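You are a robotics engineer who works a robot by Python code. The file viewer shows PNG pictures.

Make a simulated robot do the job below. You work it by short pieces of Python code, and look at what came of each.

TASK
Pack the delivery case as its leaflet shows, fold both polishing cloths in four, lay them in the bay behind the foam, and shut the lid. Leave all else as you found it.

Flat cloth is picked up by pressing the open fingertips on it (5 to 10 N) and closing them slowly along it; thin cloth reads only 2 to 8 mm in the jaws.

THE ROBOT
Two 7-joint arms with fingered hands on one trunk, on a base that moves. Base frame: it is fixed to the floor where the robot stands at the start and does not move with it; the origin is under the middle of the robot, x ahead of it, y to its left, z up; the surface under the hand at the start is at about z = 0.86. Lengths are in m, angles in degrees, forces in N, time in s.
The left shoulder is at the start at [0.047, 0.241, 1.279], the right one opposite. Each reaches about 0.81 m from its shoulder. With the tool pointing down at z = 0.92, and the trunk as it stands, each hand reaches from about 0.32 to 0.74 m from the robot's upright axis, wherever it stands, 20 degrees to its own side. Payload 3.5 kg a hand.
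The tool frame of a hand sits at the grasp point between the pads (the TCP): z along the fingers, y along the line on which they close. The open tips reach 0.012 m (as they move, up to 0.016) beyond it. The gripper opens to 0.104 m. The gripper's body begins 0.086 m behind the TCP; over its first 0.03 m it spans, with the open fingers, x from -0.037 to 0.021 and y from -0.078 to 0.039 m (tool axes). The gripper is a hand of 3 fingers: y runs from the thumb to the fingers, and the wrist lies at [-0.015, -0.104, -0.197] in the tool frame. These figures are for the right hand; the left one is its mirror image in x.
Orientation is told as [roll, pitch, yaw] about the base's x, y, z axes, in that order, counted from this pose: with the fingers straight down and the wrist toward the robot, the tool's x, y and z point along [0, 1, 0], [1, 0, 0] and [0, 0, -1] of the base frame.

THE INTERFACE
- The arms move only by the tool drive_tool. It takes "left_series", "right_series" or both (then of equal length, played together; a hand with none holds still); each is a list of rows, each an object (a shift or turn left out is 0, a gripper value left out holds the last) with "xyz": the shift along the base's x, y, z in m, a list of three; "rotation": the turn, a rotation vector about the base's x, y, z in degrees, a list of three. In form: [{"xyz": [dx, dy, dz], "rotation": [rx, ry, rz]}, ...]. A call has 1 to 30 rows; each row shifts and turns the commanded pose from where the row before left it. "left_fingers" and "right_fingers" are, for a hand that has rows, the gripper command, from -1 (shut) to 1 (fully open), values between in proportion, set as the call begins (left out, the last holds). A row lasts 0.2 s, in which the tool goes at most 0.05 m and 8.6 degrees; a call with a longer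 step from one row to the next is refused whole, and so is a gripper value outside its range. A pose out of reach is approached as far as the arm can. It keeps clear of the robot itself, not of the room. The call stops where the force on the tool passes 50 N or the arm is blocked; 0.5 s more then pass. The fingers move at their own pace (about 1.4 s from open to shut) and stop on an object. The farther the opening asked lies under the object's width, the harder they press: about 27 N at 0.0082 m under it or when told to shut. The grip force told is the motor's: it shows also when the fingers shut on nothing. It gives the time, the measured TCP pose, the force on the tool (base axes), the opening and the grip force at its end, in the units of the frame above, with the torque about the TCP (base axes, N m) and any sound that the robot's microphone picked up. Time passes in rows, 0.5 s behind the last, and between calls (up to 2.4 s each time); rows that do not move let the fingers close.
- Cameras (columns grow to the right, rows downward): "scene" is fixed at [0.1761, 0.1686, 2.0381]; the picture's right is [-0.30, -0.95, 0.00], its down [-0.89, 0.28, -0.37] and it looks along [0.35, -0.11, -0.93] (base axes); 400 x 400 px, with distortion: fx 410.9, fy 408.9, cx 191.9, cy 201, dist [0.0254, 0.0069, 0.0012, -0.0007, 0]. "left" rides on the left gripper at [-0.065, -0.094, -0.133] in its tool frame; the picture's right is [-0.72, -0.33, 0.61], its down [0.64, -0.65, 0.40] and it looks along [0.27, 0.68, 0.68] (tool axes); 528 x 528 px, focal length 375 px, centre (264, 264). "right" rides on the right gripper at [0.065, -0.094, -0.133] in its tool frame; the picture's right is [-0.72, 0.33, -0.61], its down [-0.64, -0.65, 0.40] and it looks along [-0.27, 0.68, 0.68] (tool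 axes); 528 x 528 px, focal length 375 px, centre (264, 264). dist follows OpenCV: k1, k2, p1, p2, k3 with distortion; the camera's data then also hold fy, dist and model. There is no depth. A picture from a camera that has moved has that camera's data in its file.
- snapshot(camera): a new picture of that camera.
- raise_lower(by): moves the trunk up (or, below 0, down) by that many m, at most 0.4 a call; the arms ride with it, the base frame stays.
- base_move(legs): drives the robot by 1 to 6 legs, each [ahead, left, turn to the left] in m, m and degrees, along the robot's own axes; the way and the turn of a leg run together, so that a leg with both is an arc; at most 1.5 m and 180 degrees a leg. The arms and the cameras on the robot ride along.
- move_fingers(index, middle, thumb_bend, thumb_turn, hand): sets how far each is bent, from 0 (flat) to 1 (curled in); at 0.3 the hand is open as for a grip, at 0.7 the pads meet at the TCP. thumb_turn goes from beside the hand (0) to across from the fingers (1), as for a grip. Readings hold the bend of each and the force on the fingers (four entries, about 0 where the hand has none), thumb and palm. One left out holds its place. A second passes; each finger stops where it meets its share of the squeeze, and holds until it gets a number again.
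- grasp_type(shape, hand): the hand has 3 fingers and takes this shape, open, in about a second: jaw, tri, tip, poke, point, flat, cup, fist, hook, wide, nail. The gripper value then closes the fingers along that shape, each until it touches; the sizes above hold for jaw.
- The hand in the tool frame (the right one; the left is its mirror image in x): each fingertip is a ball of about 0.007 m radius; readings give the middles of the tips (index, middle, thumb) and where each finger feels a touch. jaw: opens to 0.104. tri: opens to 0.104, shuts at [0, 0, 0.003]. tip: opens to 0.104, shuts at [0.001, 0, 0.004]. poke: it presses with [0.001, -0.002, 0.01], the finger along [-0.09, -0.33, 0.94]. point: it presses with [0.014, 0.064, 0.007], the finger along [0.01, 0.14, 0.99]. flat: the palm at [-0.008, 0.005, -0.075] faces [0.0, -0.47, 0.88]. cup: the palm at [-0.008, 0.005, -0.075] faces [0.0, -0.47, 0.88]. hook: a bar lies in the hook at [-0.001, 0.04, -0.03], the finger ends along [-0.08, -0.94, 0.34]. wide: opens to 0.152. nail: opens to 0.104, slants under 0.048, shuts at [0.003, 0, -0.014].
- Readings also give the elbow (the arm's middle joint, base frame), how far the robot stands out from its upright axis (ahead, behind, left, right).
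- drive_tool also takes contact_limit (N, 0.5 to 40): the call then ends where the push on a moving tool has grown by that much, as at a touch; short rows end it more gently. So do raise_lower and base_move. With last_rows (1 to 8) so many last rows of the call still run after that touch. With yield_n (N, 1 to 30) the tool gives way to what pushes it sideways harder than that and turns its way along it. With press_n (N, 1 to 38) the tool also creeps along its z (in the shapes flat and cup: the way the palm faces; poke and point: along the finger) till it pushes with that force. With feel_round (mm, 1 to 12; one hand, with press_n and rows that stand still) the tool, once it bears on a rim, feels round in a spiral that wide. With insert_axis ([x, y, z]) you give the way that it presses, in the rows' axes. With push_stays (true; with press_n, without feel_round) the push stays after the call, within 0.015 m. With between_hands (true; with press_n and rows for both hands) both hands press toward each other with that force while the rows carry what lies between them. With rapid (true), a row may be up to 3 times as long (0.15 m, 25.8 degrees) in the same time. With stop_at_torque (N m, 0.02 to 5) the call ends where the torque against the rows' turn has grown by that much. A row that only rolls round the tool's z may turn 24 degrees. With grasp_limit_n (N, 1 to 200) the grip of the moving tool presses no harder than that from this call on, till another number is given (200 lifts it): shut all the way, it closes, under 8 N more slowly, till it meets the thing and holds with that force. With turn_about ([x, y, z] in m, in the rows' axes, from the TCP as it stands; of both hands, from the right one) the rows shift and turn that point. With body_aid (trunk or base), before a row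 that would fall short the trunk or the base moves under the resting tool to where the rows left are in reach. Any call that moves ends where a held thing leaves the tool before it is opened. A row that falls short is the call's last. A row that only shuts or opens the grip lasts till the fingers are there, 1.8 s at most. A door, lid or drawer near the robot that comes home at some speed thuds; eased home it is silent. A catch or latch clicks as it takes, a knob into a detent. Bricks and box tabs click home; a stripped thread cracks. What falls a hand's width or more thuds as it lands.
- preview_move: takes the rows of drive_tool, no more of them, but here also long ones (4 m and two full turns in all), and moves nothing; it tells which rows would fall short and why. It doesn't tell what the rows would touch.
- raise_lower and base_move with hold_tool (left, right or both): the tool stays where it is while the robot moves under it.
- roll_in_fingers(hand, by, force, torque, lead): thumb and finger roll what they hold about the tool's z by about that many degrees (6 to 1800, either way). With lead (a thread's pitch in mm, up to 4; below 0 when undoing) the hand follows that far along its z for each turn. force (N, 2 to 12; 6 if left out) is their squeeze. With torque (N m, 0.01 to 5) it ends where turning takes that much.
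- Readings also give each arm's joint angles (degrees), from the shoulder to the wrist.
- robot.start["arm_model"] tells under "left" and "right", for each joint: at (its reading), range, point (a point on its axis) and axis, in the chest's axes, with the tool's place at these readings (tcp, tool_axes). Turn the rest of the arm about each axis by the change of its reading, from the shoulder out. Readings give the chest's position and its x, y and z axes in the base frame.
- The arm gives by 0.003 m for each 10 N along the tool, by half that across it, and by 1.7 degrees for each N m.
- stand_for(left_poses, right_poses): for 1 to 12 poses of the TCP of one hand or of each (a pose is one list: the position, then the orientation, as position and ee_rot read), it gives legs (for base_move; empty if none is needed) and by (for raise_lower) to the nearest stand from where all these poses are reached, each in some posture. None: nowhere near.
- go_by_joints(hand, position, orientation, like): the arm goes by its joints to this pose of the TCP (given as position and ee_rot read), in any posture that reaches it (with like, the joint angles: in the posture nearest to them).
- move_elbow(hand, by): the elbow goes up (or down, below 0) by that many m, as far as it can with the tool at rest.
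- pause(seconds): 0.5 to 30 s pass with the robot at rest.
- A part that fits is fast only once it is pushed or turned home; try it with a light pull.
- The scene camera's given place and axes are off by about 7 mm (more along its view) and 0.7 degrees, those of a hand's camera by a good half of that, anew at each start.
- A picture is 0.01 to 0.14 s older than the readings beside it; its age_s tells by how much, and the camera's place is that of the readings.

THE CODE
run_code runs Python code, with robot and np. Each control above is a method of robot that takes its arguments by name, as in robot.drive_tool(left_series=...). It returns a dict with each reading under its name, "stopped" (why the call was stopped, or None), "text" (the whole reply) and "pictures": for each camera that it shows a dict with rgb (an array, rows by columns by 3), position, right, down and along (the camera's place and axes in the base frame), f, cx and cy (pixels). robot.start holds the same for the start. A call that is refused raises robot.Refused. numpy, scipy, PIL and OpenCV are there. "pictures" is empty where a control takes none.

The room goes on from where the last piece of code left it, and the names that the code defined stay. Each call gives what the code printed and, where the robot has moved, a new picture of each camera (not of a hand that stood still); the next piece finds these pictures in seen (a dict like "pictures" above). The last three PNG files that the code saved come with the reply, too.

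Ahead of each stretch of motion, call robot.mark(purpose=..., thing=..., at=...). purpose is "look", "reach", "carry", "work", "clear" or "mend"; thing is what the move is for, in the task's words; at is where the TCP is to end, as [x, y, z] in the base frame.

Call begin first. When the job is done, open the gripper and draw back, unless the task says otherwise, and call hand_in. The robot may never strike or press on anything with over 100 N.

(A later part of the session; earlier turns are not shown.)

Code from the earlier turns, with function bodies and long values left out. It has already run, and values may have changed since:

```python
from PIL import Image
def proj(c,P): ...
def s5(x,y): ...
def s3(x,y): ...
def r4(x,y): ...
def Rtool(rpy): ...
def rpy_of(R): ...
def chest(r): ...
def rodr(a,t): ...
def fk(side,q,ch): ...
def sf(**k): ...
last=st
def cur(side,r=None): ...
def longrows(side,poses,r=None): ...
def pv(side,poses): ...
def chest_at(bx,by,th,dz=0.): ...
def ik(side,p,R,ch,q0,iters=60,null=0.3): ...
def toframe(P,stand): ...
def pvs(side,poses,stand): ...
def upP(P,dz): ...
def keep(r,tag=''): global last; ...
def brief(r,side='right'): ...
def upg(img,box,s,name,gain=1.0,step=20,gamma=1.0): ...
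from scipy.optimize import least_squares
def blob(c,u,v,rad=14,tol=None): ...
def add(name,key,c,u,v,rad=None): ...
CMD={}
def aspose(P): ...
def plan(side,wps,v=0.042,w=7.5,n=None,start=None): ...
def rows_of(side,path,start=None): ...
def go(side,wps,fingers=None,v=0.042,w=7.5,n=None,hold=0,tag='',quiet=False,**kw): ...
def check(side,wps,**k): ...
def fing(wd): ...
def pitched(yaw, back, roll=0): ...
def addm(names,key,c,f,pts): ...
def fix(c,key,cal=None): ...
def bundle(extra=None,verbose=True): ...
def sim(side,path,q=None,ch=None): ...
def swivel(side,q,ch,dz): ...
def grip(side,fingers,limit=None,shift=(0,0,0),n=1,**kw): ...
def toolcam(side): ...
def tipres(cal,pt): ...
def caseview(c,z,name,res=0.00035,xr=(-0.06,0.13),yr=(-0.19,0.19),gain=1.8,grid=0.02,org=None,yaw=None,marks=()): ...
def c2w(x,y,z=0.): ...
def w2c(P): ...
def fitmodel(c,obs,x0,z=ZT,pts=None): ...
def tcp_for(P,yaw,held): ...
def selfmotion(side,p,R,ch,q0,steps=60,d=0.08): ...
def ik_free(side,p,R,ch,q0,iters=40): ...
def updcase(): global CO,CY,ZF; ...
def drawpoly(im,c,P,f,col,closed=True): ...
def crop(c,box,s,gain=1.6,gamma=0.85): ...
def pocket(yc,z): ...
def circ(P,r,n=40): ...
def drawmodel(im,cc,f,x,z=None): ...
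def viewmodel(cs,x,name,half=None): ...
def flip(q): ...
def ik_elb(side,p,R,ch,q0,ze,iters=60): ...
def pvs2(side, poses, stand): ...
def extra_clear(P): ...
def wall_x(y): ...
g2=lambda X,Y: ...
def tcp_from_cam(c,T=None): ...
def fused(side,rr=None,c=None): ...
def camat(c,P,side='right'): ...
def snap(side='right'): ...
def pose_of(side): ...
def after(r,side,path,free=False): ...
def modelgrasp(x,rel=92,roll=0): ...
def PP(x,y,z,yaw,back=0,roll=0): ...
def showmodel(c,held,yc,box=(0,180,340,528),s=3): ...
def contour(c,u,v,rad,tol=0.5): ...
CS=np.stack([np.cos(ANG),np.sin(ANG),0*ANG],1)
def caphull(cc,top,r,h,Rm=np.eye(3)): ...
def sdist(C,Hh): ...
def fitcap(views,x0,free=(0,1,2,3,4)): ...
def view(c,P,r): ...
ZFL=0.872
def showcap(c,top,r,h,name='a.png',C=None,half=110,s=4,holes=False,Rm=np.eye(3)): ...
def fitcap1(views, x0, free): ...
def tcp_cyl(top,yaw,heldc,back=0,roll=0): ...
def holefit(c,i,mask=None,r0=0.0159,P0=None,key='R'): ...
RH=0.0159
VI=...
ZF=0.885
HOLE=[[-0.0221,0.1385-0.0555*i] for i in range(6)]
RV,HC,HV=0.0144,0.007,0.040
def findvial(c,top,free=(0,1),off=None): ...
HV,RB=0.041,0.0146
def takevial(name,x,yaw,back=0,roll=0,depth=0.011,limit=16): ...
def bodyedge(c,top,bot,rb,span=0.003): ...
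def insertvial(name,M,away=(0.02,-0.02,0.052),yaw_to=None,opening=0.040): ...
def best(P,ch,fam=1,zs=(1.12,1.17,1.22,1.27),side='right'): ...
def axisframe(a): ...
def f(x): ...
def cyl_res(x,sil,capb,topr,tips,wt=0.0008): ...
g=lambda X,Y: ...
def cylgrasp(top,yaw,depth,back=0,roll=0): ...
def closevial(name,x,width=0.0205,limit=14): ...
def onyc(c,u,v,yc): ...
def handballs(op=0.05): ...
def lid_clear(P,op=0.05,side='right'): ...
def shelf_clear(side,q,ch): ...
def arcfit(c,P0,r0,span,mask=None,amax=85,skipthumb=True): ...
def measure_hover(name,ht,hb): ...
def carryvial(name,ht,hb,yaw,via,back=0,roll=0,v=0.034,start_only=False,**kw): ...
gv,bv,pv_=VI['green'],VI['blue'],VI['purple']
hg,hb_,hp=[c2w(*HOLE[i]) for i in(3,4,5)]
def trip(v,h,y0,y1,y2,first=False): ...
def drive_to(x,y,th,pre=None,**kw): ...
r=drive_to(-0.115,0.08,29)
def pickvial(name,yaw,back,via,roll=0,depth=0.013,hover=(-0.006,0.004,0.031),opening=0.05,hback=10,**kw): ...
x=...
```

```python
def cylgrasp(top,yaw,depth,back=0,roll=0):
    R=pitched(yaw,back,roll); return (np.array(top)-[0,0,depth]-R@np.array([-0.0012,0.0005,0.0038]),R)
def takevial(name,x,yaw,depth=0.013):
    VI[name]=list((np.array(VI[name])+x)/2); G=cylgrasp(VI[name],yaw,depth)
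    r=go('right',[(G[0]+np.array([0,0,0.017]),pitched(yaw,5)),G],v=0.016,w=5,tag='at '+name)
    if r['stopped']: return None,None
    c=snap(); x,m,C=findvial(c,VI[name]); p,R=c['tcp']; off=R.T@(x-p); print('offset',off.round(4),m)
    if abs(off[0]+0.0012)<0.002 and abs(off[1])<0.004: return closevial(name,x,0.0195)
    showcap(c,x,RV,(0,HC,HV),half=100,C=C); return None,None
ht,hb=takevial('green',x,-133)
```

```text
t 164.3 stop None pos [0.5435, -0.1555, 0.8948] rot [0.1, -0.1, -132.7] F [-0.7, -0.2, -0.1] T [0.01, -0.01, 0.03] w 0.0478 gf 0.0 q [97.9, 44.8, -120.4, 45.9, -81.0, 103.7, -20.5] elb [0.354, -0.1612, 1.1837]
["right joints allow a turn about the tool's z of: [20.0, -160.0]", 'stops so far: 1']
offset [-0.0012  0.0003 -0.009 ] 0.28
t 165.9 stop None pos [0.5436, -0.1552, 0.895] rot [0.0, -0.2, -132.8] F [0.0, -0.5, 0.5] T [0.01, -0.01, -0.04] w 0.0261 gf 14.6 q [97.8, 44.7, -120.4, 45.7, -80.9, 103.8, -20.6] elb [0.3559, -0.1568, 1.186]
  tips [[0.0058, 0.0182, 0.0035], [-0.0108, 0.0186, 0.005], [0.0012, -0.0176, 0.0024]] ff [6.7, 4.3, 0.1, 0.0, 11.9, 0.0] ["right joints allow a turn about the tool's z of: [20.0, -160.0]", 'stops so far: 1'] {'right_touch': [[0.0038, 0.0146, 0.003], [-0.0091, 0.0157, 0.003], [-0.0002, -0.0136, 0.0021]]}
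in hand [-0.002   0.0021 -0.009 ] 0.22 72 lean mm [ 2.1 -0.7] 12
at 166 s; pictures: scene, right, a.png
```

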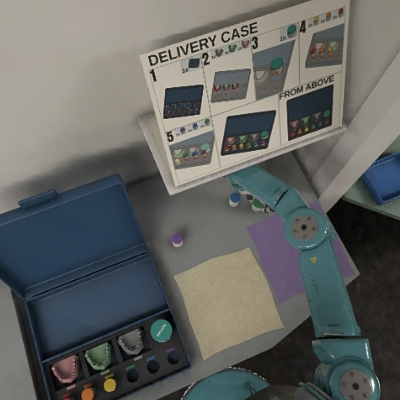

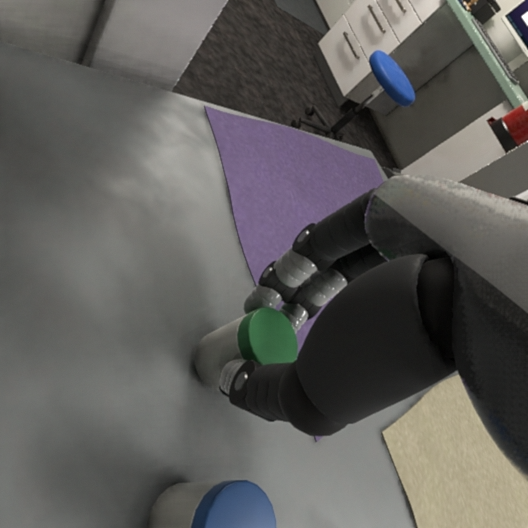

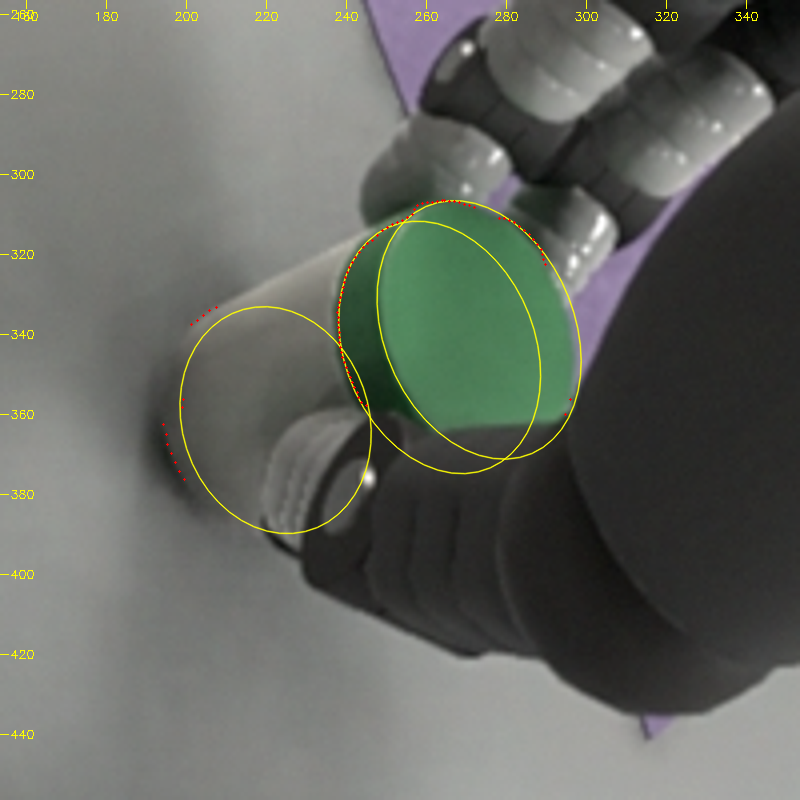

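```python
import inspect
print(last['text'][:1800])
c=robot.snapshot(camera='scene')['pictures']['scene']
Image.fromarray(c['rgb']).resize((1000,1000),Image.LANCZOS).save('a.png')
```

```text
t: 165.9
left_position: [-0.0298, 0.5997, 1.1956]
left_ee_rot: [0.0, -0.1, 28.8]
left_ft_force: [0.4, 0.7, 0.7]
left_mean force: [0.01, 0.0, 0.27]
left_torque: [0.03, 0.0, 0.01]
left_grip_width: 0.1038
left_grip_force: 0.0
left_shape: jaw
left_bend: [0.3, 0.3, 0.3, 0.97]
left_finger forces: [0.0, 0.1, 0.0, 0.0, 0.0, 0.0]
left_fingertips: [[-0.006, 0.0569, 0.0029], [0.0113, 0.0588, 0.004], [-0.0001, -0.0591, 0.0023]]
left_joint angles: [66.0, 113.7, -22.7, 125.9, 108.4, -77.7, 24.9]
left_elbow: [-0.3804, 0.527, 1.2767]
right_position: [0.5436, -0.1552, 0.895]
right_ee_rot: [0.0, -0.2, -132.8]
right_ft_force: [0.0, -0.5, 0.5]
right_mean force: [0.0, -0.18, -0.22]
right_torque: [0.01, -0.01, -0.04]
right_grip_width: 0.0261
right_grip_force: 14.6
right_shape: jaw
right_bend: [0.61, 0.61, 0.6, 1.0]
right_finger forces: [6.7, 4.3, 0.1, 0.0, 11.9, 0.0]
right_fingertips: [[0.0058, 0.0182, 0.0035], [-0.0108, 0.0186, 0.005], [0.0012, -0.0176, 0.0024]]
right_touch: [[0.0038, 0.0146, 0.003], [-0.0091, 0.0157, 0.003], [-0.0002, -0.0136, 0.0021]]
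right_joint angles: [97.8, 44.7, -120.4, 45.7, -80.9, 103.8, -20.6]
right_elbow: [0.3559, -0.1568, 1.186]
right joints allow a turn about the tool's z of: [20.0, -160.0]
trunk travel left (down, up): [-0.293, 0.461]
robot x, y, heading: [-0.1153, 0.0754, 29.0]
stands out: [0.612, 0.24, 0.594, 0.568]
chest position: [-0.0763, 0.0999, 1.1982]
chest axes: [[0.8681, 0.4782, -0.1328], [-0.4825, 0.8759, 0.0], [0.1163, 0.0641, 0.9911]]
stops so far: 1
at 166 s; pictures: a.png
```

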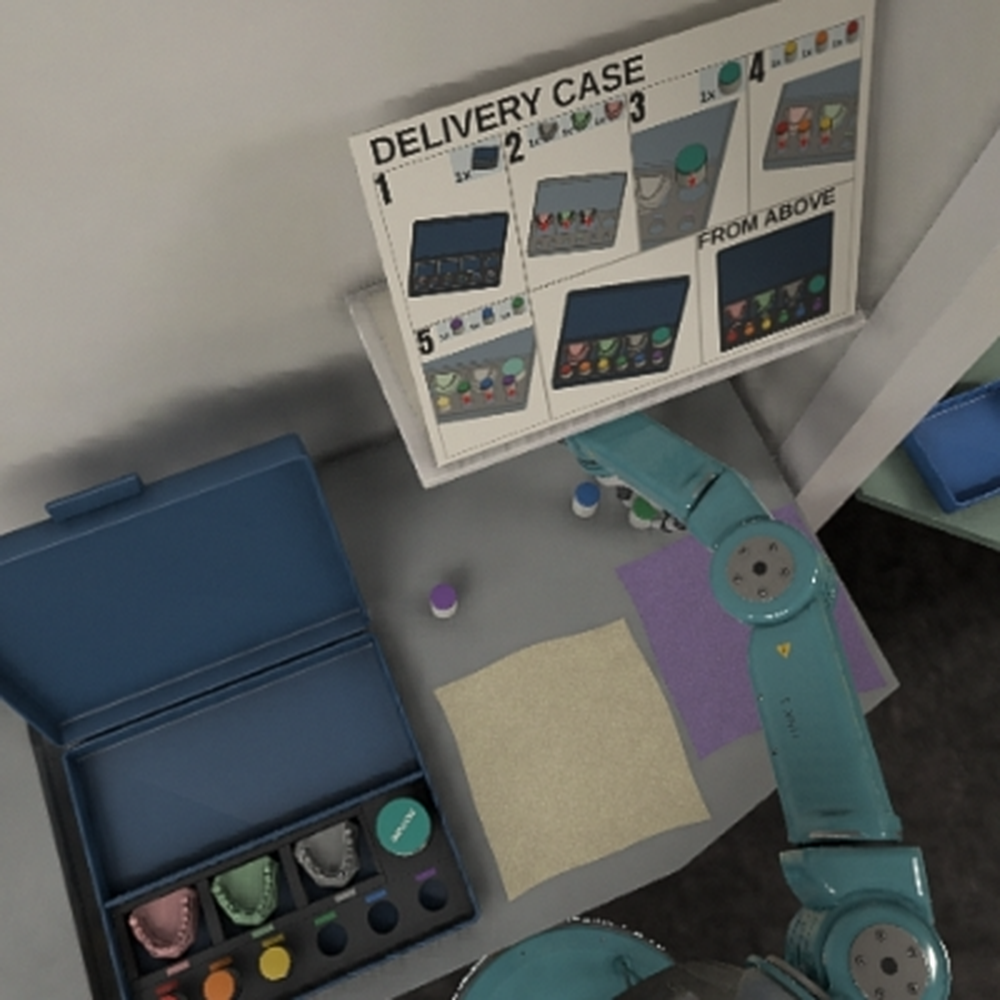

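```python
h=c2w(*HOLE[3],ZF); print(h, pose_of('right')[0])
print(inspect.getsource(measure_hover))
for yawp in (-60,-50,-40):
  for via in ([PP(0.538,-0.157,0.915,227,3),PP(0.48,-0.15,0.925,230,10),PP(0.38,-0.07,0.93,245,8),PP(0.29,0.10,0.965,275,0),PP(0.22,0.25,0.975,360+yawp-5,0)],):
    R=pitched(yawp); Q=(h+[0,0,0.009]-R@hb,R)
    W=via+[(Q[0]+np.array([0.008,-0.006,0.032]),R),Q]
    print(yawp,check('right',W+[(Q[0]-[0,0,0.023],R)],v=0.034,w=8)); print(sim('right',plan('right',W)))
    q=np.array(last['right_joint angles'],float)
    if yawp==-60:
        for p,R in plan('right',W,v=0.034,w=8):
            q,err,mg,pts=ik('right',p,R,chest(last),q,iters=12,null=0.0); print(p.round(3),q.round(0),pts[5].round(3),shelf_clear('right',q,chest(last)))
```

```text
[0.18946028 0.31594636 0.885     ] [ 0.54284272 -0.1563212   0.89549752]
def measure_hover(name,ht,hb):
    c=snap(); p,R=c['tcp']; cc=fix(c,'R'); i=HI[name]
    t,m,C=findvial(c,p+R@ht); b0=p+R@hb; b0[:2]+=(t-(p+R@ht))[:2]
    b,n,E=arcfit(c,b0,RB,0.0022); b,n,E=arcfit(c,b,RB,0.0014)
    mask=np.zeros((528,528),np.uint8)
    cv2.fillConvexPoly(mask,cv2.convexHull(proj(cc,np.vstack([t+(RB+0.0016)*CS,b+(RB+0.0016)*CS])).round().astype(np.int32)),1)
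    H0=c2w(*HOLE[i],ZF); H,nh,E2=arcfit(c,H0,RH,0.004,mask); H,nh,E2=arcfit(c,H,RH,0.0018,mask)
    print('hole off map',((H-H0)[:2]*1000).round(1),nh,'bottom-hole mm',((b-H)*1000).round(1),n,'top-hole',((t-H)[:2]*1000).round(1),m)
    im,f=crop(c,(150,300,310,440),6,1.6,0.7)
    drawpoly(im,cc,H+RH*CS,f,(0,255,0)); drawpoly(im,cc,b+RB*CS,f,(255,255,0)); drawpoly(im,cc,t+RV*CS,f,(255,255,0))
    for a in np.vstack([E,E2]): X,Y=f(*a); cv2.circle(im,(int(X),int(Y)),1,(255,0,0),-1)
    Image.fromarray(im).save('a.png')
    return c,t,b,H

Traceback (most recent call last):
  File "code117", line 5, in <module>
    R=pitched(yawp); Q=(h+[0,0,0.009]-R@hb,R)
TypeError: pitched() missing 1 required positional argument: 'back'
at 166 s; pictures: none, as the robot has not moved
```

```python
for yawp in (-60,-50,-40):
  for via in ([PP(0.538,-0.157,0.915,227,3),PP(0.48,-0.15,0.925,230,10),PP(0.38,-0.07,0.93,245,8),PP(0.29,0.10,0.965,275,0),PP(0.22,0.25,0.975,360+yawp-5,0)],):
    R=pitched(yawp,0); Q=(h+[0,0,0.009]-R@hb,R)
    W=via+[(Q[0]+np.array([0.008,-0.006,0.032]),R),Q]
    print(yawp,check('right',W+[(Q[0]-[0,0,0.023],R)],v=0.034,w=8)); print(sim('right',plan('right',W)))
    q=np.array(last['right_joint angles'],float)
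    if yawp==-60:
        for p,R in plan('right',W,v=0.034,w=8):
            q,err,mg,pts=ik('right',p,R,chest(last),q,iters=12,null=0.0); print(p.round(3),q.round(0),pts[5].round(3),shelf_clear('right',q,chest(last)))
print([ (j['range']) for j in robot.start['arm_model']['right']['joints']] if 'joints' in robot.start['arm_model']['right'] else robot.start['arm_model']['right'])
```

```text
-60 (22, 'every row is in reach')
({'wrist': 0.039, 'fore': 0.013, 'elbow': 0.111, 'hand': 0.04, 'under': 0.064}, np.float64(0.0), array([ 101.,  -22., -108.,   69.,  -81.,  110.,   -2.]))
[ 0.539 -0.157  0.914] [ 100.   44. -121.   46.  -81.  108.  -21.] [ 0.605 -0.064  1.106] {'wrist': 0.04, 'fore': 0.013, 'elbow': 0.116, 'hand': 0.041, 'under': 0.075}
[ 0.508 -0.154  0.923] [ 102.   47. -122.   57.  -81.  112.  -14.] [ 0.583 -0.046  1.103] {'wrist': 0.043, 'fore': 0.018, 'elbow': 0.12, 'hand': 0.044, 'under': 0.065}
[ 0.474 -0.149  0.925] [ 105.   51. -123.   71.  -81.  113.   -6.] [ 0.55  -0.033  1.102] {'wrist': 0.047, 'fore': 0.028, 'elbow': 0.128, 'hand': 0.045, 'under': 0.065}
[ 0.444 -0.134  0.927] [ 107.   54. -122.   83.  -80.  113.    1.] [ 0.513 -0.015  1.104] {'wrist': 0.046, 'fore': 0.041, 'elbow': 0.134, 'hand': 0.045, 'under': 0.065}
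[ 0.418 -0.112  0.928] [ 108.   54. -122.   92.  -79.  112.    6.] [0.478 0.009 1.106] {'wrist': 0.052, 'fore': 0.057, 'elbow': 0.135, 'hand': 0.055, 'under': 0.063}
[ 0.395 -0.088  0.929] [ 108.   53. -121.   99.  -78.  111.   11.] [0.444 0.036 1.108] {'wrist': 0.066, 'fore': 0.076, 'elbow': 0.132, 'hand': 0.073, 'under': 0.066}
[ 0.374 -0.062  0.931] [ 108.   50. -120.  105.  -77.  110.   15.] [0.412 0.063 1.112] {'wrist': 0.085, 'fore': 0.097, 'elbow': 0.126, 'hand': 0.094, 'under': 0.075}
[ 0.355 -0.034  0.936] [ 108.   46. -118.  109.  -77.  110.   18.] [0.381 0.09  1.12 ] {'wrist': 0.103, 'fore': 0.114, 'elbow': 0.121, 'hand': 0.116, 'under': 0.085}
[ 0.339 -0.005  0.943] [ 109.   42. -116.  112.  -76.  109.   20.] [0.352 0.115 1.131] {'wrist': 0.123, 'fore': 0.12, 'elbow': 0.116, 'hand': 0.137, 'under': 0.113}
[0.325 0.025 0.95 ] [ 109.   38. -114.  114.  -75.  108.   20.] [0.326 0.139 1.142] {'wrist': 0.148, 'fore': 0.117, 'elbow': 0.112, 'hand': 0.161, 'under': 0.129}
[0.311 0.055 0.957] [ 109.   33. -112.  115.  -74.  108.   21.] [0.301 0.163 1.153] {'wrist': 0.175, 'fore': 0.116, 'elbow': 0.111, 'hand': 0.187, 'under': 0.131}
[0.297 0.085 0.963] [ 109.   27. -110.  114.  -74.  107.   20.] [0.278 0.189 1.16 ] {'wrist': 0.205, 'fore': 0.118, 'elbow': 0.111, 'hand': 0.209, 'under': 0.127}
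[0.283 0.115 0.966] [ 109.   21. -108.  111.  -73.  108.   20.] [0.254 0.217 1.164] {'wrist': 0.237, 'fore': 0.122, 'elbow': 0.115, 'hand': 0.229, 'under': 0.12}
[0.268 0.145 0.969] [ 109.   15. -107.  108.  -73.  109.   18.] [0.232 0.244 1.167] {'wrist': 0.27, 'fore': 0.13, 'elbow': 0.122, 'hand': 0.247, 'under': 0.121}
[0.253 0.176 0.972] [ 108.    8. -106.  104.  -73.  109.   16.] [0.21  0.272 1.169] {'wrist': 0.303, 'fore': 0.14, 'elbow': 0.132, 'hand': 0.263, 'under': 0.132}
[0.239 0.206 0.974] [ 108.    2. -105.   99.  -73.  110.   13.] [0.189 0.299 1.171] {'wrist': 0.335, 'fore': 0.154, 'elbow': 0.145, 'hand': 0.278, 'under': 0.148}
[0.225 0.237 0.975] [ 108.   -4. -104.   92.  -74.  111.   10.] [0.17  0.327 1.172] {'wrist': 0.367, 'fore': 0.17, 'elbow': 0.161, 'hand': 0.296, 'under': 0.167}
[0.213 0.268 0.974] [ 107.  -10. -104.   85.  -76.  112.    5.] [0.153 0.355 1.171] {'wrist': 0.397, 'fore': 0.19, 'elbow': 0.18, 'hand': 0.316, 'under': 0.191}
[0.203 0.299 0.966] [ 106.  -17. -105.   76.  -78.  112.   -0.] [0.138 0.383 1.163] {'wrist': 0.425, 'fore': 0.216, 'elbow': 0.205, 'hand': 0.34, 'under': 0.219}
[0.192 0.316 0.941] [ 102.  -21. -107.   70.  -80.  111.   -2.] [0.126 0.399 1.138] {'wrist': 0.445, 'fore': 0.235, 'elbow': 0.224, 'hand': 0.366, 'under': 0.24}
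[0.189 0.317 0.926] [ 101.  -22. -108.   69.  -81.  110.   -2.] [0.124 0.4   1.123] {'wrist': 0.45, 'fore': 0.238, 'elbow': 0.228, 'hand': 0.376, 'under': 0.244}
-50 (22, 'every row is in reach')
({'wrist': 0.039, 'fore': 0.013, 'elbow': 0.111, 'hand': 0.04, 'under': 0.064}, np.float64(0.0), array([ 102.,  -21., -109.,   75.,  -85.,  109.,   -7.]))
-40 (23, 'every row is in reach')
({'wrist': 0.039, 'fore': 0.013, 'elbow': 0.111, 'hand': 0.04, 'under': 0.064}, np.float64(0.0), array([ 103.,  -20., -109.,   80.,  -90.,  107.,  -13.]))
{'at': [121.17, 4.4, -86.01, 116.39, -97.69, 97.32, -68.84], 'range': [[-66.0, 170.0], [-23.0, 147.0], [-147.0, 147.0], [2.0, 144.0], [-164.0, 164.0], [-115.0, 115.0], [-172.0, 172.0]], 'point': [[0.02, -0.1735, 0.0], [0.02, -0.2405, 0.0], [0.0972, -0.2475, 0.0467], [0.2781, -0.2351, 0.1585], [0.2691, -0.142, 0.1605], [0.2023, 0.0332, 0.1339], [0.2386, 0.0332, 0.0926]], 'axis': [[0.0, -1.0, 0.0], [0.5176, 0.0, -0.8556], [0.8531, -0.0768, 0.5161], [-0.5209, -0.0694, 0.8508], [-0.3527, 0.9251, -0.1405], [-0.7006, -0.3606, -0.6157], [0.6602, -0.0001, -0.7511]], 'slides': [False, False, False, False, False, False, False], 'tcp': [0.3213, 0.0483, -0.0549], 'tool_axes': [[0.0003, 1.0, 0.0002], [0.9972, -0.0003, 0.0752], [0.0752, 0.0002, -0.9972]]}
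at 166 s; pictures: scene
```

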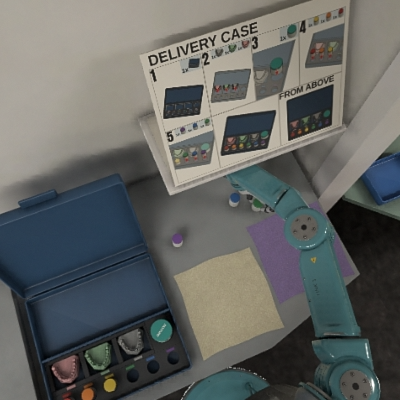

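```python
via=[PP(0.538,-0.157,0.914,227,3),PP(0.48,-0.15,0.925,230,10),PP(0.38,-0.07,0.93,245,8),PP(0.29,0.10,0.965,275,0),PP(0.22,0.25,0.975,303,0)]
M=carryvial('green',ht,hb,-50,via)
```

```text
(22, 'every row is in reach') ({'wrist': 0.04, 'fore': 0.013, 'elbow': 0.111, 'hand': 0.041, 'under': 0.064}, np.float64(0.0), array([ 102.,  -21., -109.,   75.,  -85.,  109.,   -7.]))
t 170.7 stop None pos [0.1891, 0.3184, 0.9269] rot [0.3, -0.1, -50.4] F [0.3, 0.1, -0.5] T [-0.01, 0.01, -0.01] w 0.0231 gf 11.3 q [95.1, -19.8, -102.3, 74.3, -93.8, 115.1, -7.0] elb [0.2343, 0.1442, 1.1789]
["right joints allow a turn about the tool's z of: [180.0, -160.0]", 'stops so far: 1']
[5.4, 7.6, 0.0, 0.0, 10.5, 0.0] [[0.0065, 0.0152, 0.0034], [-0.0108, 0.0186, 0.005], [0.0007, -0.018, 0.0034]]
hole off map [0.2 0.4] 36 bottom-hole mm [-0.8 -0.4  9.2] 14 top-hole [ 1.5 -3.7] 1.13
at 171 s; pictures: scene, right, a.png
```

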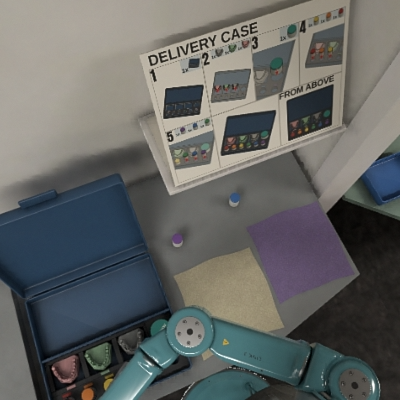

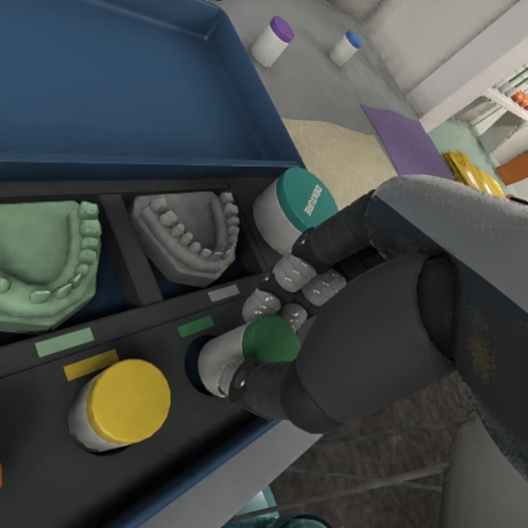

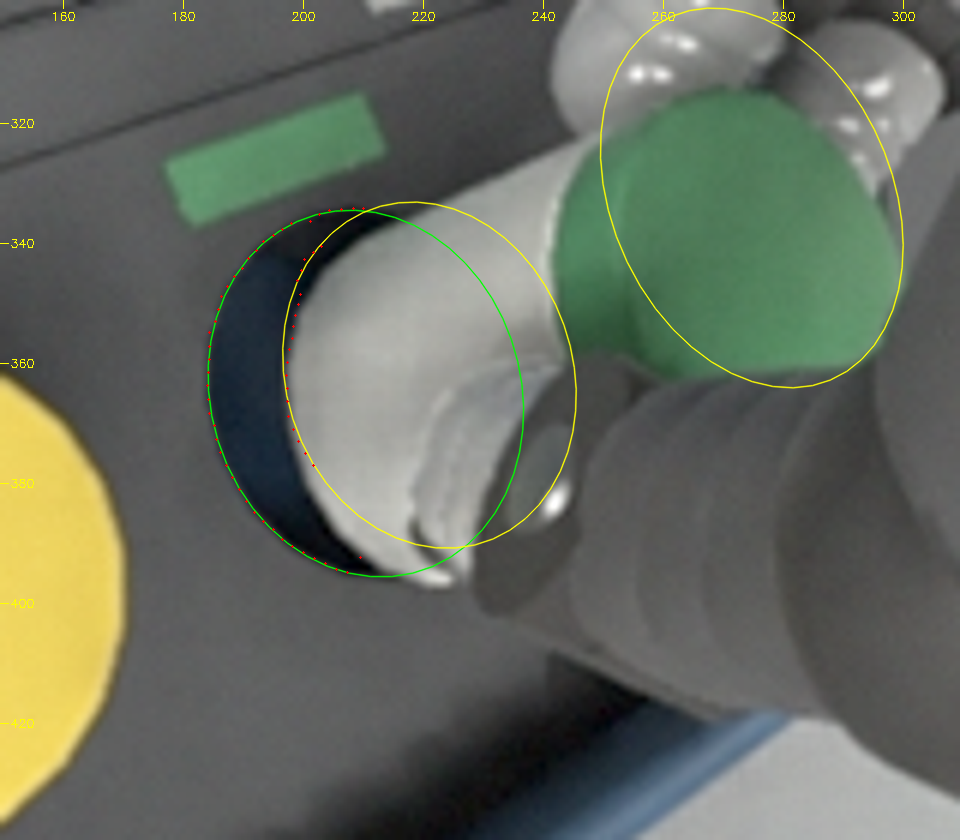

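```python
print(RV,RB,HV,HC,RH,ZF,ZFL)
c=M[0]
im,f=crop(c,(180,290,320,410),8,1.8,0.7); Image.fromarray(im).save('a.png')
print(last['right_touch'],last['right_bend'])
```

```text
0.0144 0.0146 0.041 0.007 0.0159 0.885 0.872
[[0.0032, 0.0123, 0.003], [-0.009, 0.0158, 0.0034], [-0.0013, -0.0139, 0.0037]] [0.64, 0.61, 0.62, 1.0]
at 171 s; pictures: a.png
```

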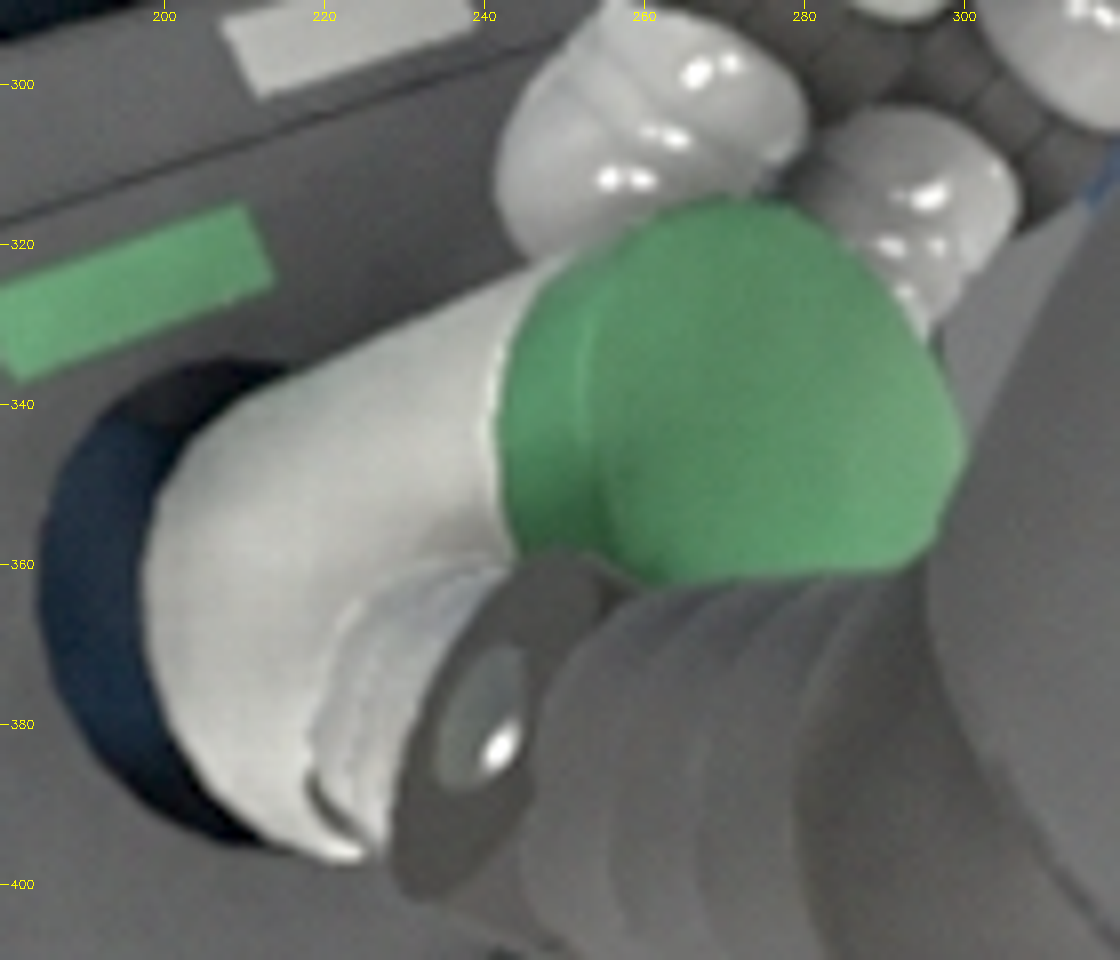

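```python
cc=fix(c,'R'); p,R=c['tcp']; H=M[3]
cv=lambda L:(np.array(L,float)+.5)/8-.5+[180,290]
Ptop=cv([(585,400),(590,325),(612,278),(665,212),(725,195),(790,205),(850,250),(900,310),(945,385),(965,435),(600,470),(620,530)])
Pcap=cv([(540,290),(512,340),(498,410),(502,490),(520,550)])
Pbot=cv([(250,390),(195,435),(157,500),(143,580),(152,660),(180,740),(225,810),(290,852),(350,862)])
def ring(ctr,ax,r,n=360):
    e1=np.cross(ax,[0,1,0]); e1/=np.linalg.norm(e1); e2=np.cross(ax,e1); a=np.linspace(0,2*np.pi,n,endpoint=False)
    return ctr+r*(np.outer(np.cos(a),e1)+np.outer(np.sin(a),e2))
def rd(P,uv):
    A=uv; B=np.roll(uv,1,0); out=[]
    for q in P:
        t=np.clip(((q-A)*(B-A)).sum(1)/((B-A)**2).sum(1),0,1); out.append(np.linalg.norm(A+t[:,None]*(B-A)-q,axis=1).min())
    return np.array(out)
def un(x):
    ax=np.array([x[3]/HV,x[4]/HV,-1]); ax/=np.linalg.norm(ax); return x[:3],ax
def res(x):
    t,ax=un(x); tl=R.T@(t-p)
    return np.r_[rd(Ptop,proj(cc,ring(t,ax,RV))),rd(Pcap,proj(cc,ring(t+HC*ax,ax,RV))),rd(Pbot,proj(cc,ring(t+HV*ax,ax,RB))),(tl[2]-ht[2])/0.002]
s=least_squares(res,np.r_[p+R@ht+R@np.array([-0.001,-0.002,0]),0,0],x_scale=0.001)
t,ax=un(s.x); b=t+HV*ax
print(s.fun.round(1)); print('top tool',(R.T@(t-p)).round(4),'bot tool',(R.T@(b-p)).round(4),'b-H',(b-H).round(4),'t-H',(t-H).round(4))
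im,f=crop(c,(180,290,320,410),8,1.8,0.7)
for P in (ring(t,ax,RV),ring(t+HC*ax,ax,RV),ring(b,ax,RB)): drawpoly(im,cc,P,f,(255,255,0))
Image.fromarray(im).save('a.png')
```

```text
[ 0.2  0.4  0.4  0.   0.2  0.2  0.4  0.6  0.1  0.6  0.5  0.7  0.   0.3
  0.4  0.5  0.2  1.   0.2  0.1  0.4  0.7  0.4  0.5  0.5  0.3 -0.3]
top tool [-0.0047 -0.0003 -0.0096] bot tool [-0.0022 -0.0017  0.0313] b-H [-0.0033  0.0014  0.0098] t-H [-0.0046 -0.0013  0.0507]
at 171 s; pictures: a.png
```

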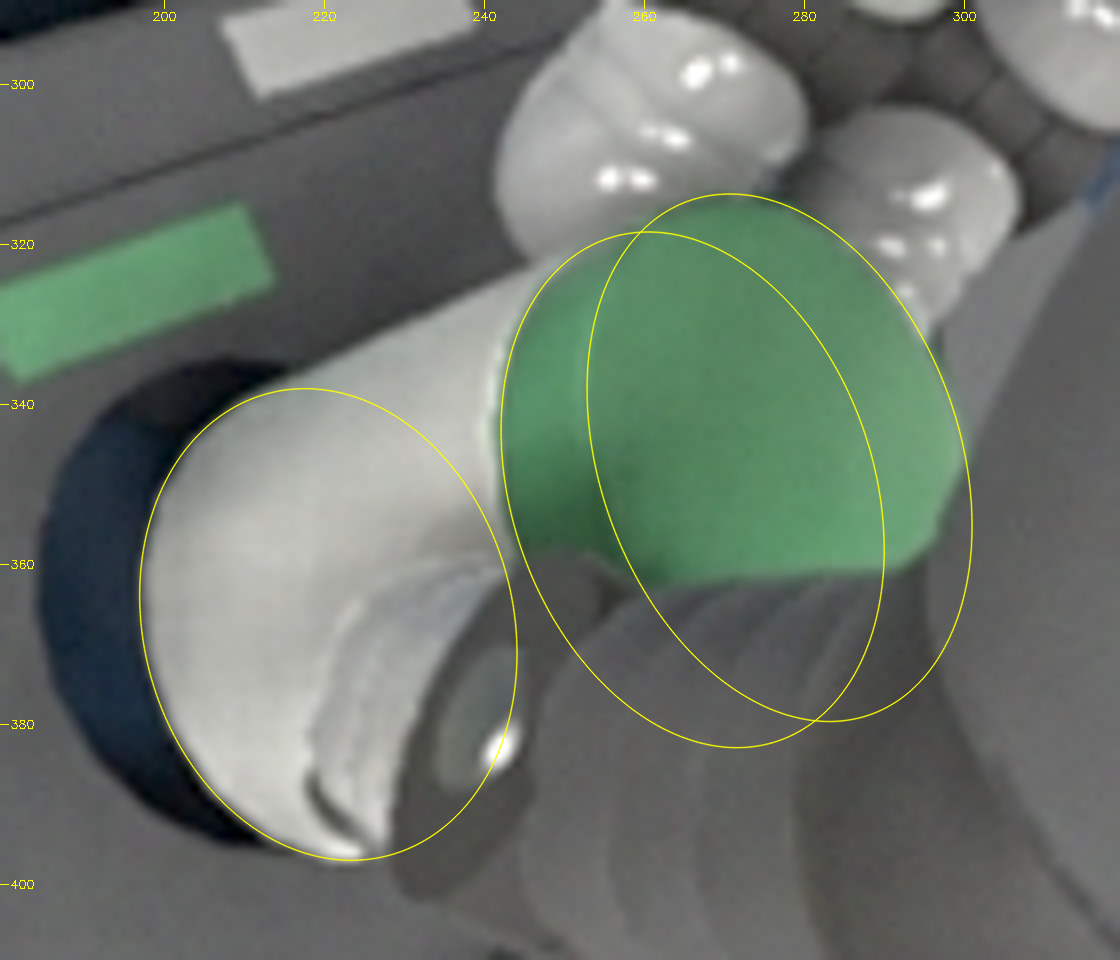

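```python
M=(c,t,b,H)
print(insertvial('green',M,away=(0.025,-0.03,0.055),yaw_to=6,opening=0.038))
```

```text
t 172.1 stop stopped in row 4 (right hand): the force on the tool changed by as much as was asked; the commanded pose now lies on the row's line, as far along as the tool got pos [0.1934, 0.3153, 0.9209] rot [0.3, -0.2, -50.4] F [-0.5, 0.5, 2.4] T [-0.02, -0.04, 0.0] w 0.0231 gf 12.7 q [94.5, -19.3, -103.0, 74.2, -94.4, 114.4, -7.4] elb [0.2405, 0.1435, 1.175]
bottom 0.8883 [5.3, 8.5, 0.1, 0.1, 10.9, 0.0]
False
at 172 s; pictures: scene, right
```

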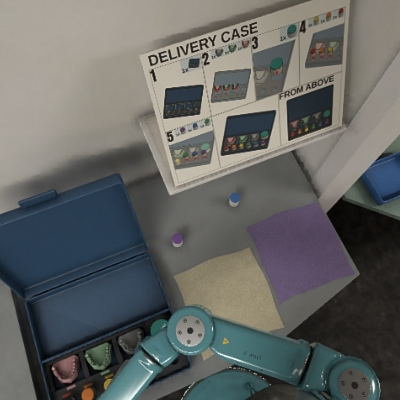

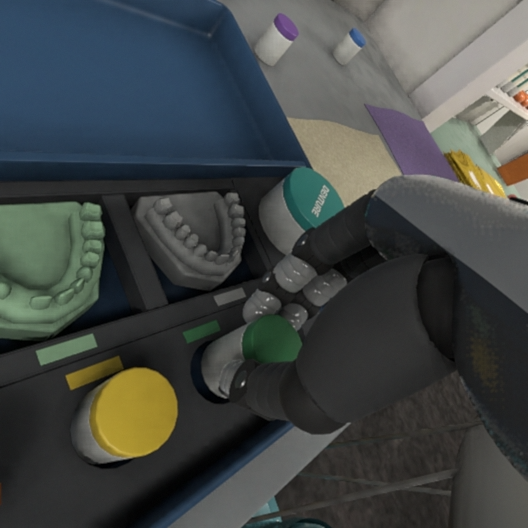

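```python
c2=snap(); cc=fix(c2,'R'); p2,R2=c2['tcp']
ht,hb=R.T@(t-p),R.T@(b-p)
im,f=crop(c2,(180,290,320,410),8,1.8,0.7); Image.fromarray(im).save('b.png')
t2,b2=p2+R2@ht,p2+R2@hb; ax=(b2-t2)/HV
for P in (ring(t2,ax,RV),ring(t2+HC*ax,ax,RV),ring(b2,ax,RB)): drawpoly(im,cc,P,f,(255,255,0))
drawpoly(im,cc,H+RH*CS,f,(0,255,0))
Image.fromarray(im).save('a.png'); print(b2-H,p2,p, last['right_touch'])
```

```text
[ 0.00102629 -0.00032372  0.00363323] [0.19331138 0.31603987 0.91997172] [0.18892176 0.31779008 0.9261507 ] [[0.0028, 0.0125, 0.0037], [-0.0087, 0.0153, 0.0024], [-0.0014, -0.0124, 0.0032]]
at 172 s; pictures: b.png, a.png
```

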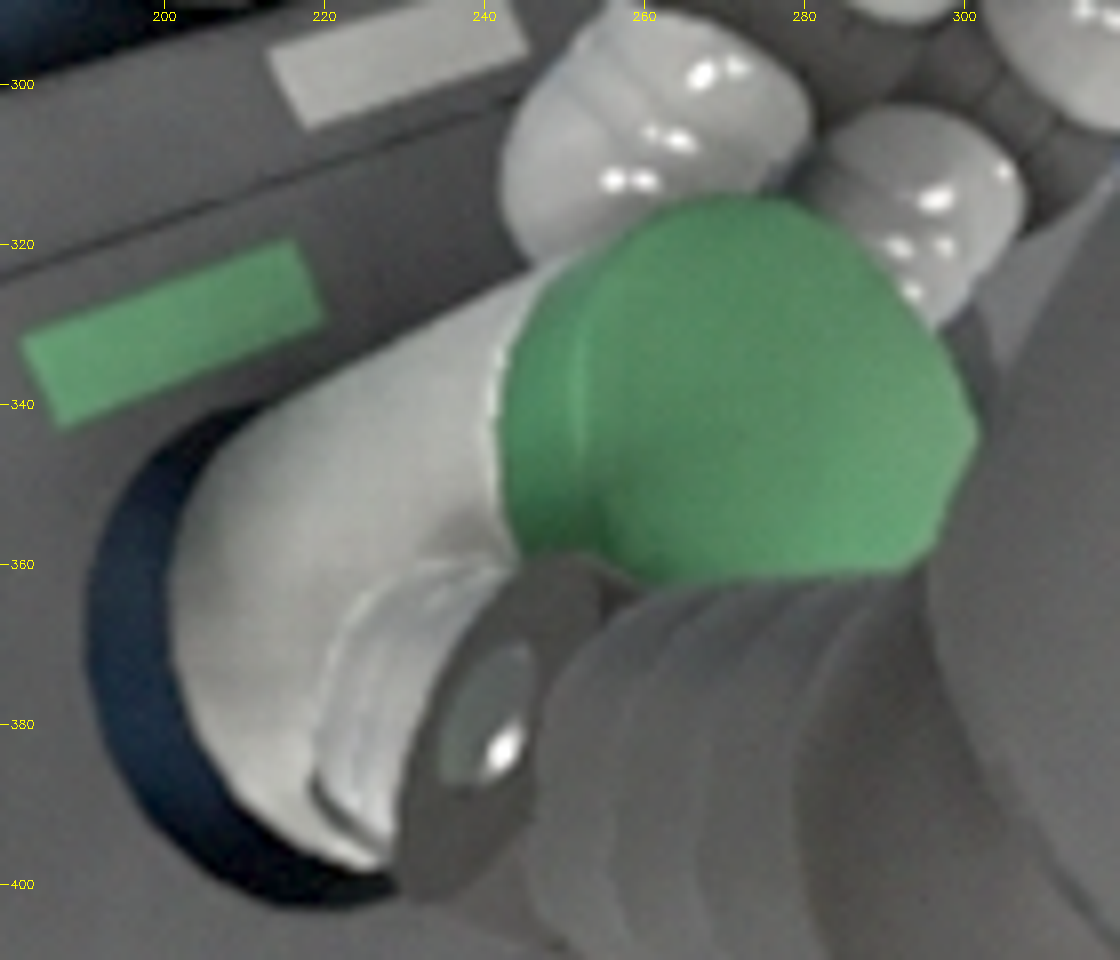

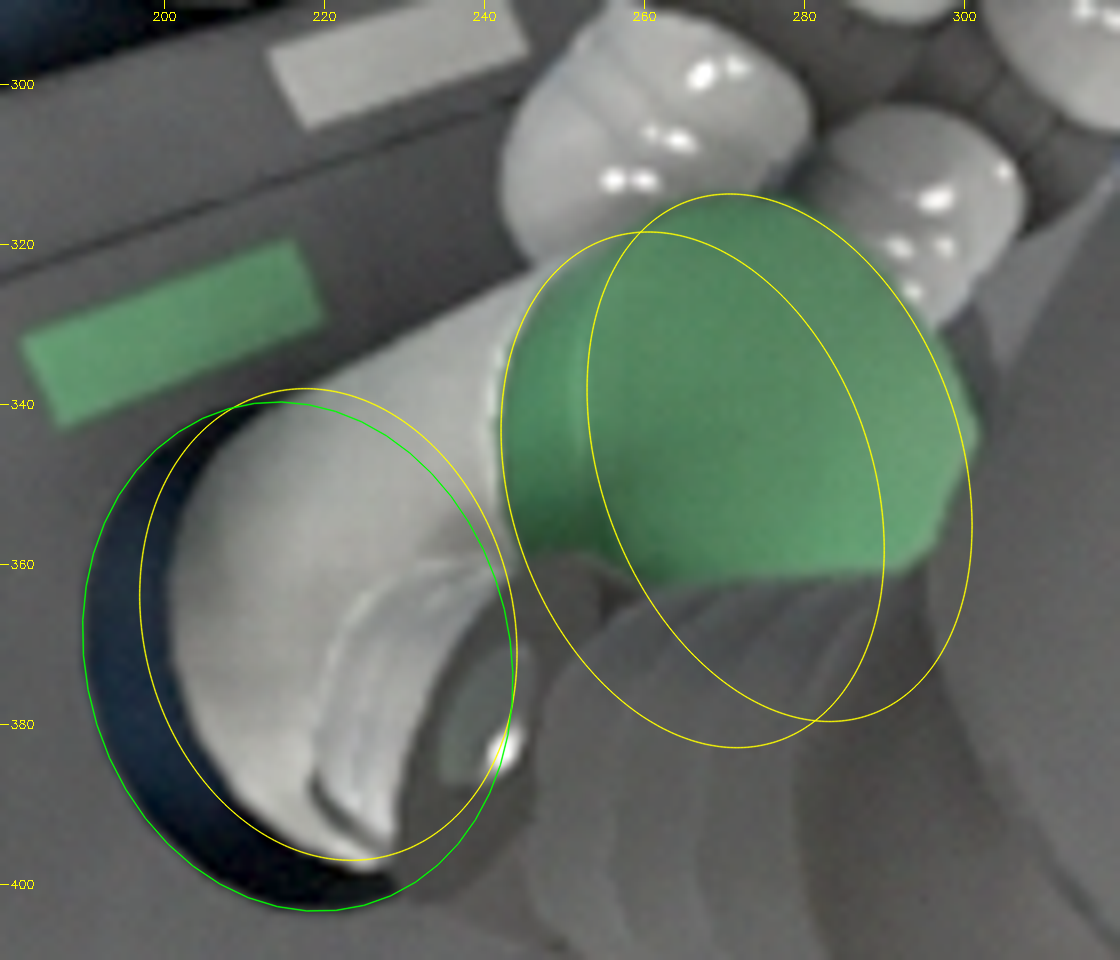

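```python
p,R=c2['tcp']
Ptop=cv([(578,410),(586,325),(608,275),(668,208),(735,192),(795,205),(855,250),(908,308),(955,385),(975,430),(590,480),(606,535)])
Pcap=cv([(540,290),(512,340),(498,410),(502,490),(520,550)])
Pbot=cv([(255,412),(215,455),(182,515),(167,590),(173,670),(198,745),(245,810),(305,852),(370,870)])
H2,nh,_=arcfit(c2,H,RH,0.002,None,amax=70); print((H2-H).round(4),nh)
for zlow in (None,0.885,0.8835):
    def res(x):
        t,ax=un(x); tl=R.T@(t-p); B=ring(t+HV*ax,ax,RB)
        return np.r_[rd(Ptop,proj(cc,ring(t,ax,RV))),rd(Pcap,proj(cc,ring(t+HC*ax,ax,RV))),rd(Pbot,proj(cc,B)),(tl[2]-ht[2])/0.01 if zlow is None else ((t+HV*ax)[2]-zlow)/0.0001]
    s=least_squares(res,np.r_[p+R@ht,0,0],x_scale=0.001)
    t,ax=un(s.x); b=t+HV*ax
    print(zlow,np.sqrt(np.mean(s.fun**2)).round(2),'top tool',(R.T@(t-p)).round(4),'bot tool',(R.T@(b-p)).round(4),'b-H',(b-H2).round(4),'t-H',(t-H2).round(4))
    if zlow==0.885: tb=(t,b)
```

```text
[ 0.     -0.0002  0.    ] 31
None 0.33 top tool [-0.0045 -0.0006 -0.01  ] bot tool [-0.0041 -0.0012  0.0309] b-H [-0.0001 -0.0017  0.004 ] t-H [-0.0003 -0.0025  0.045 ]
0.885 0.84 top tool [-0.0062  0.0025 -0.0061] bot tool [-0.0056  0.0008  0.0349] b-H [ 0.0001 -0.0042  0.    ] t-H [ 0.0004 -0.006   0.041 ]
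0.8835 1.1 top tool [-0.0068  0.0036 -0.0046] bot tool [-0.0062  0.0016  0.0364] b-H [ 0.0001 -0.0052 -0.0014] t-H [ 0.0007 -0.0073  0.0395]
at 172 s; pictures: none, as the robot has not moved
```

```python
robot.mark(purpose='carry',thing='green vial',at=(p+[0,0.003,-0.015]).tolist())
CMD['right']=(p,R); d=np.array([0,0.0031,0])
path=[(p+d*0.5+[0,0,0.0012],R),(p+d+[0,0,0.0012],R)]+[(p+d+[0,0,-z],R) for z in np.linspace(0.001,0.0175,6)]
r=keep(robot.drive_tool(right_series=rows_of('right',path),contact_limit=4),'insert green'); after(r,'right',path); brief(r)
c3=snap(); print(c3['tcp'][0]-p,r['right_finger forces'])
im,f=crop(c3,(180,290,320,410),8,1.8,0.7); Image.fromarray(im).save('a.png')
```

```text
t 174.5 stop stopped in row 8 (right hand): the force on the tool changed by as much as was asked; the commanded pose now lies on the row's line, as far along as the tool got pos [0.1936, 0.3199, 0.9037] rot [0.3, -0.2, -50.4] F [-0.1, 0.1, 0.4] T [0.01, 0.0, 0.0] w 0.0232 gf 12.4 q [91.7, -20.0, -103.3, 72.2, -97.3, 114.2, -8.3] elb [0.2329, 0.1431, 1.1617]
[-0.00041191  0.00308208 -0.01650989] [4.2, 7.4, 0.1, 0.0, 9.7, 0.1]
at 175 s; pictures: scene, right, a.png
```

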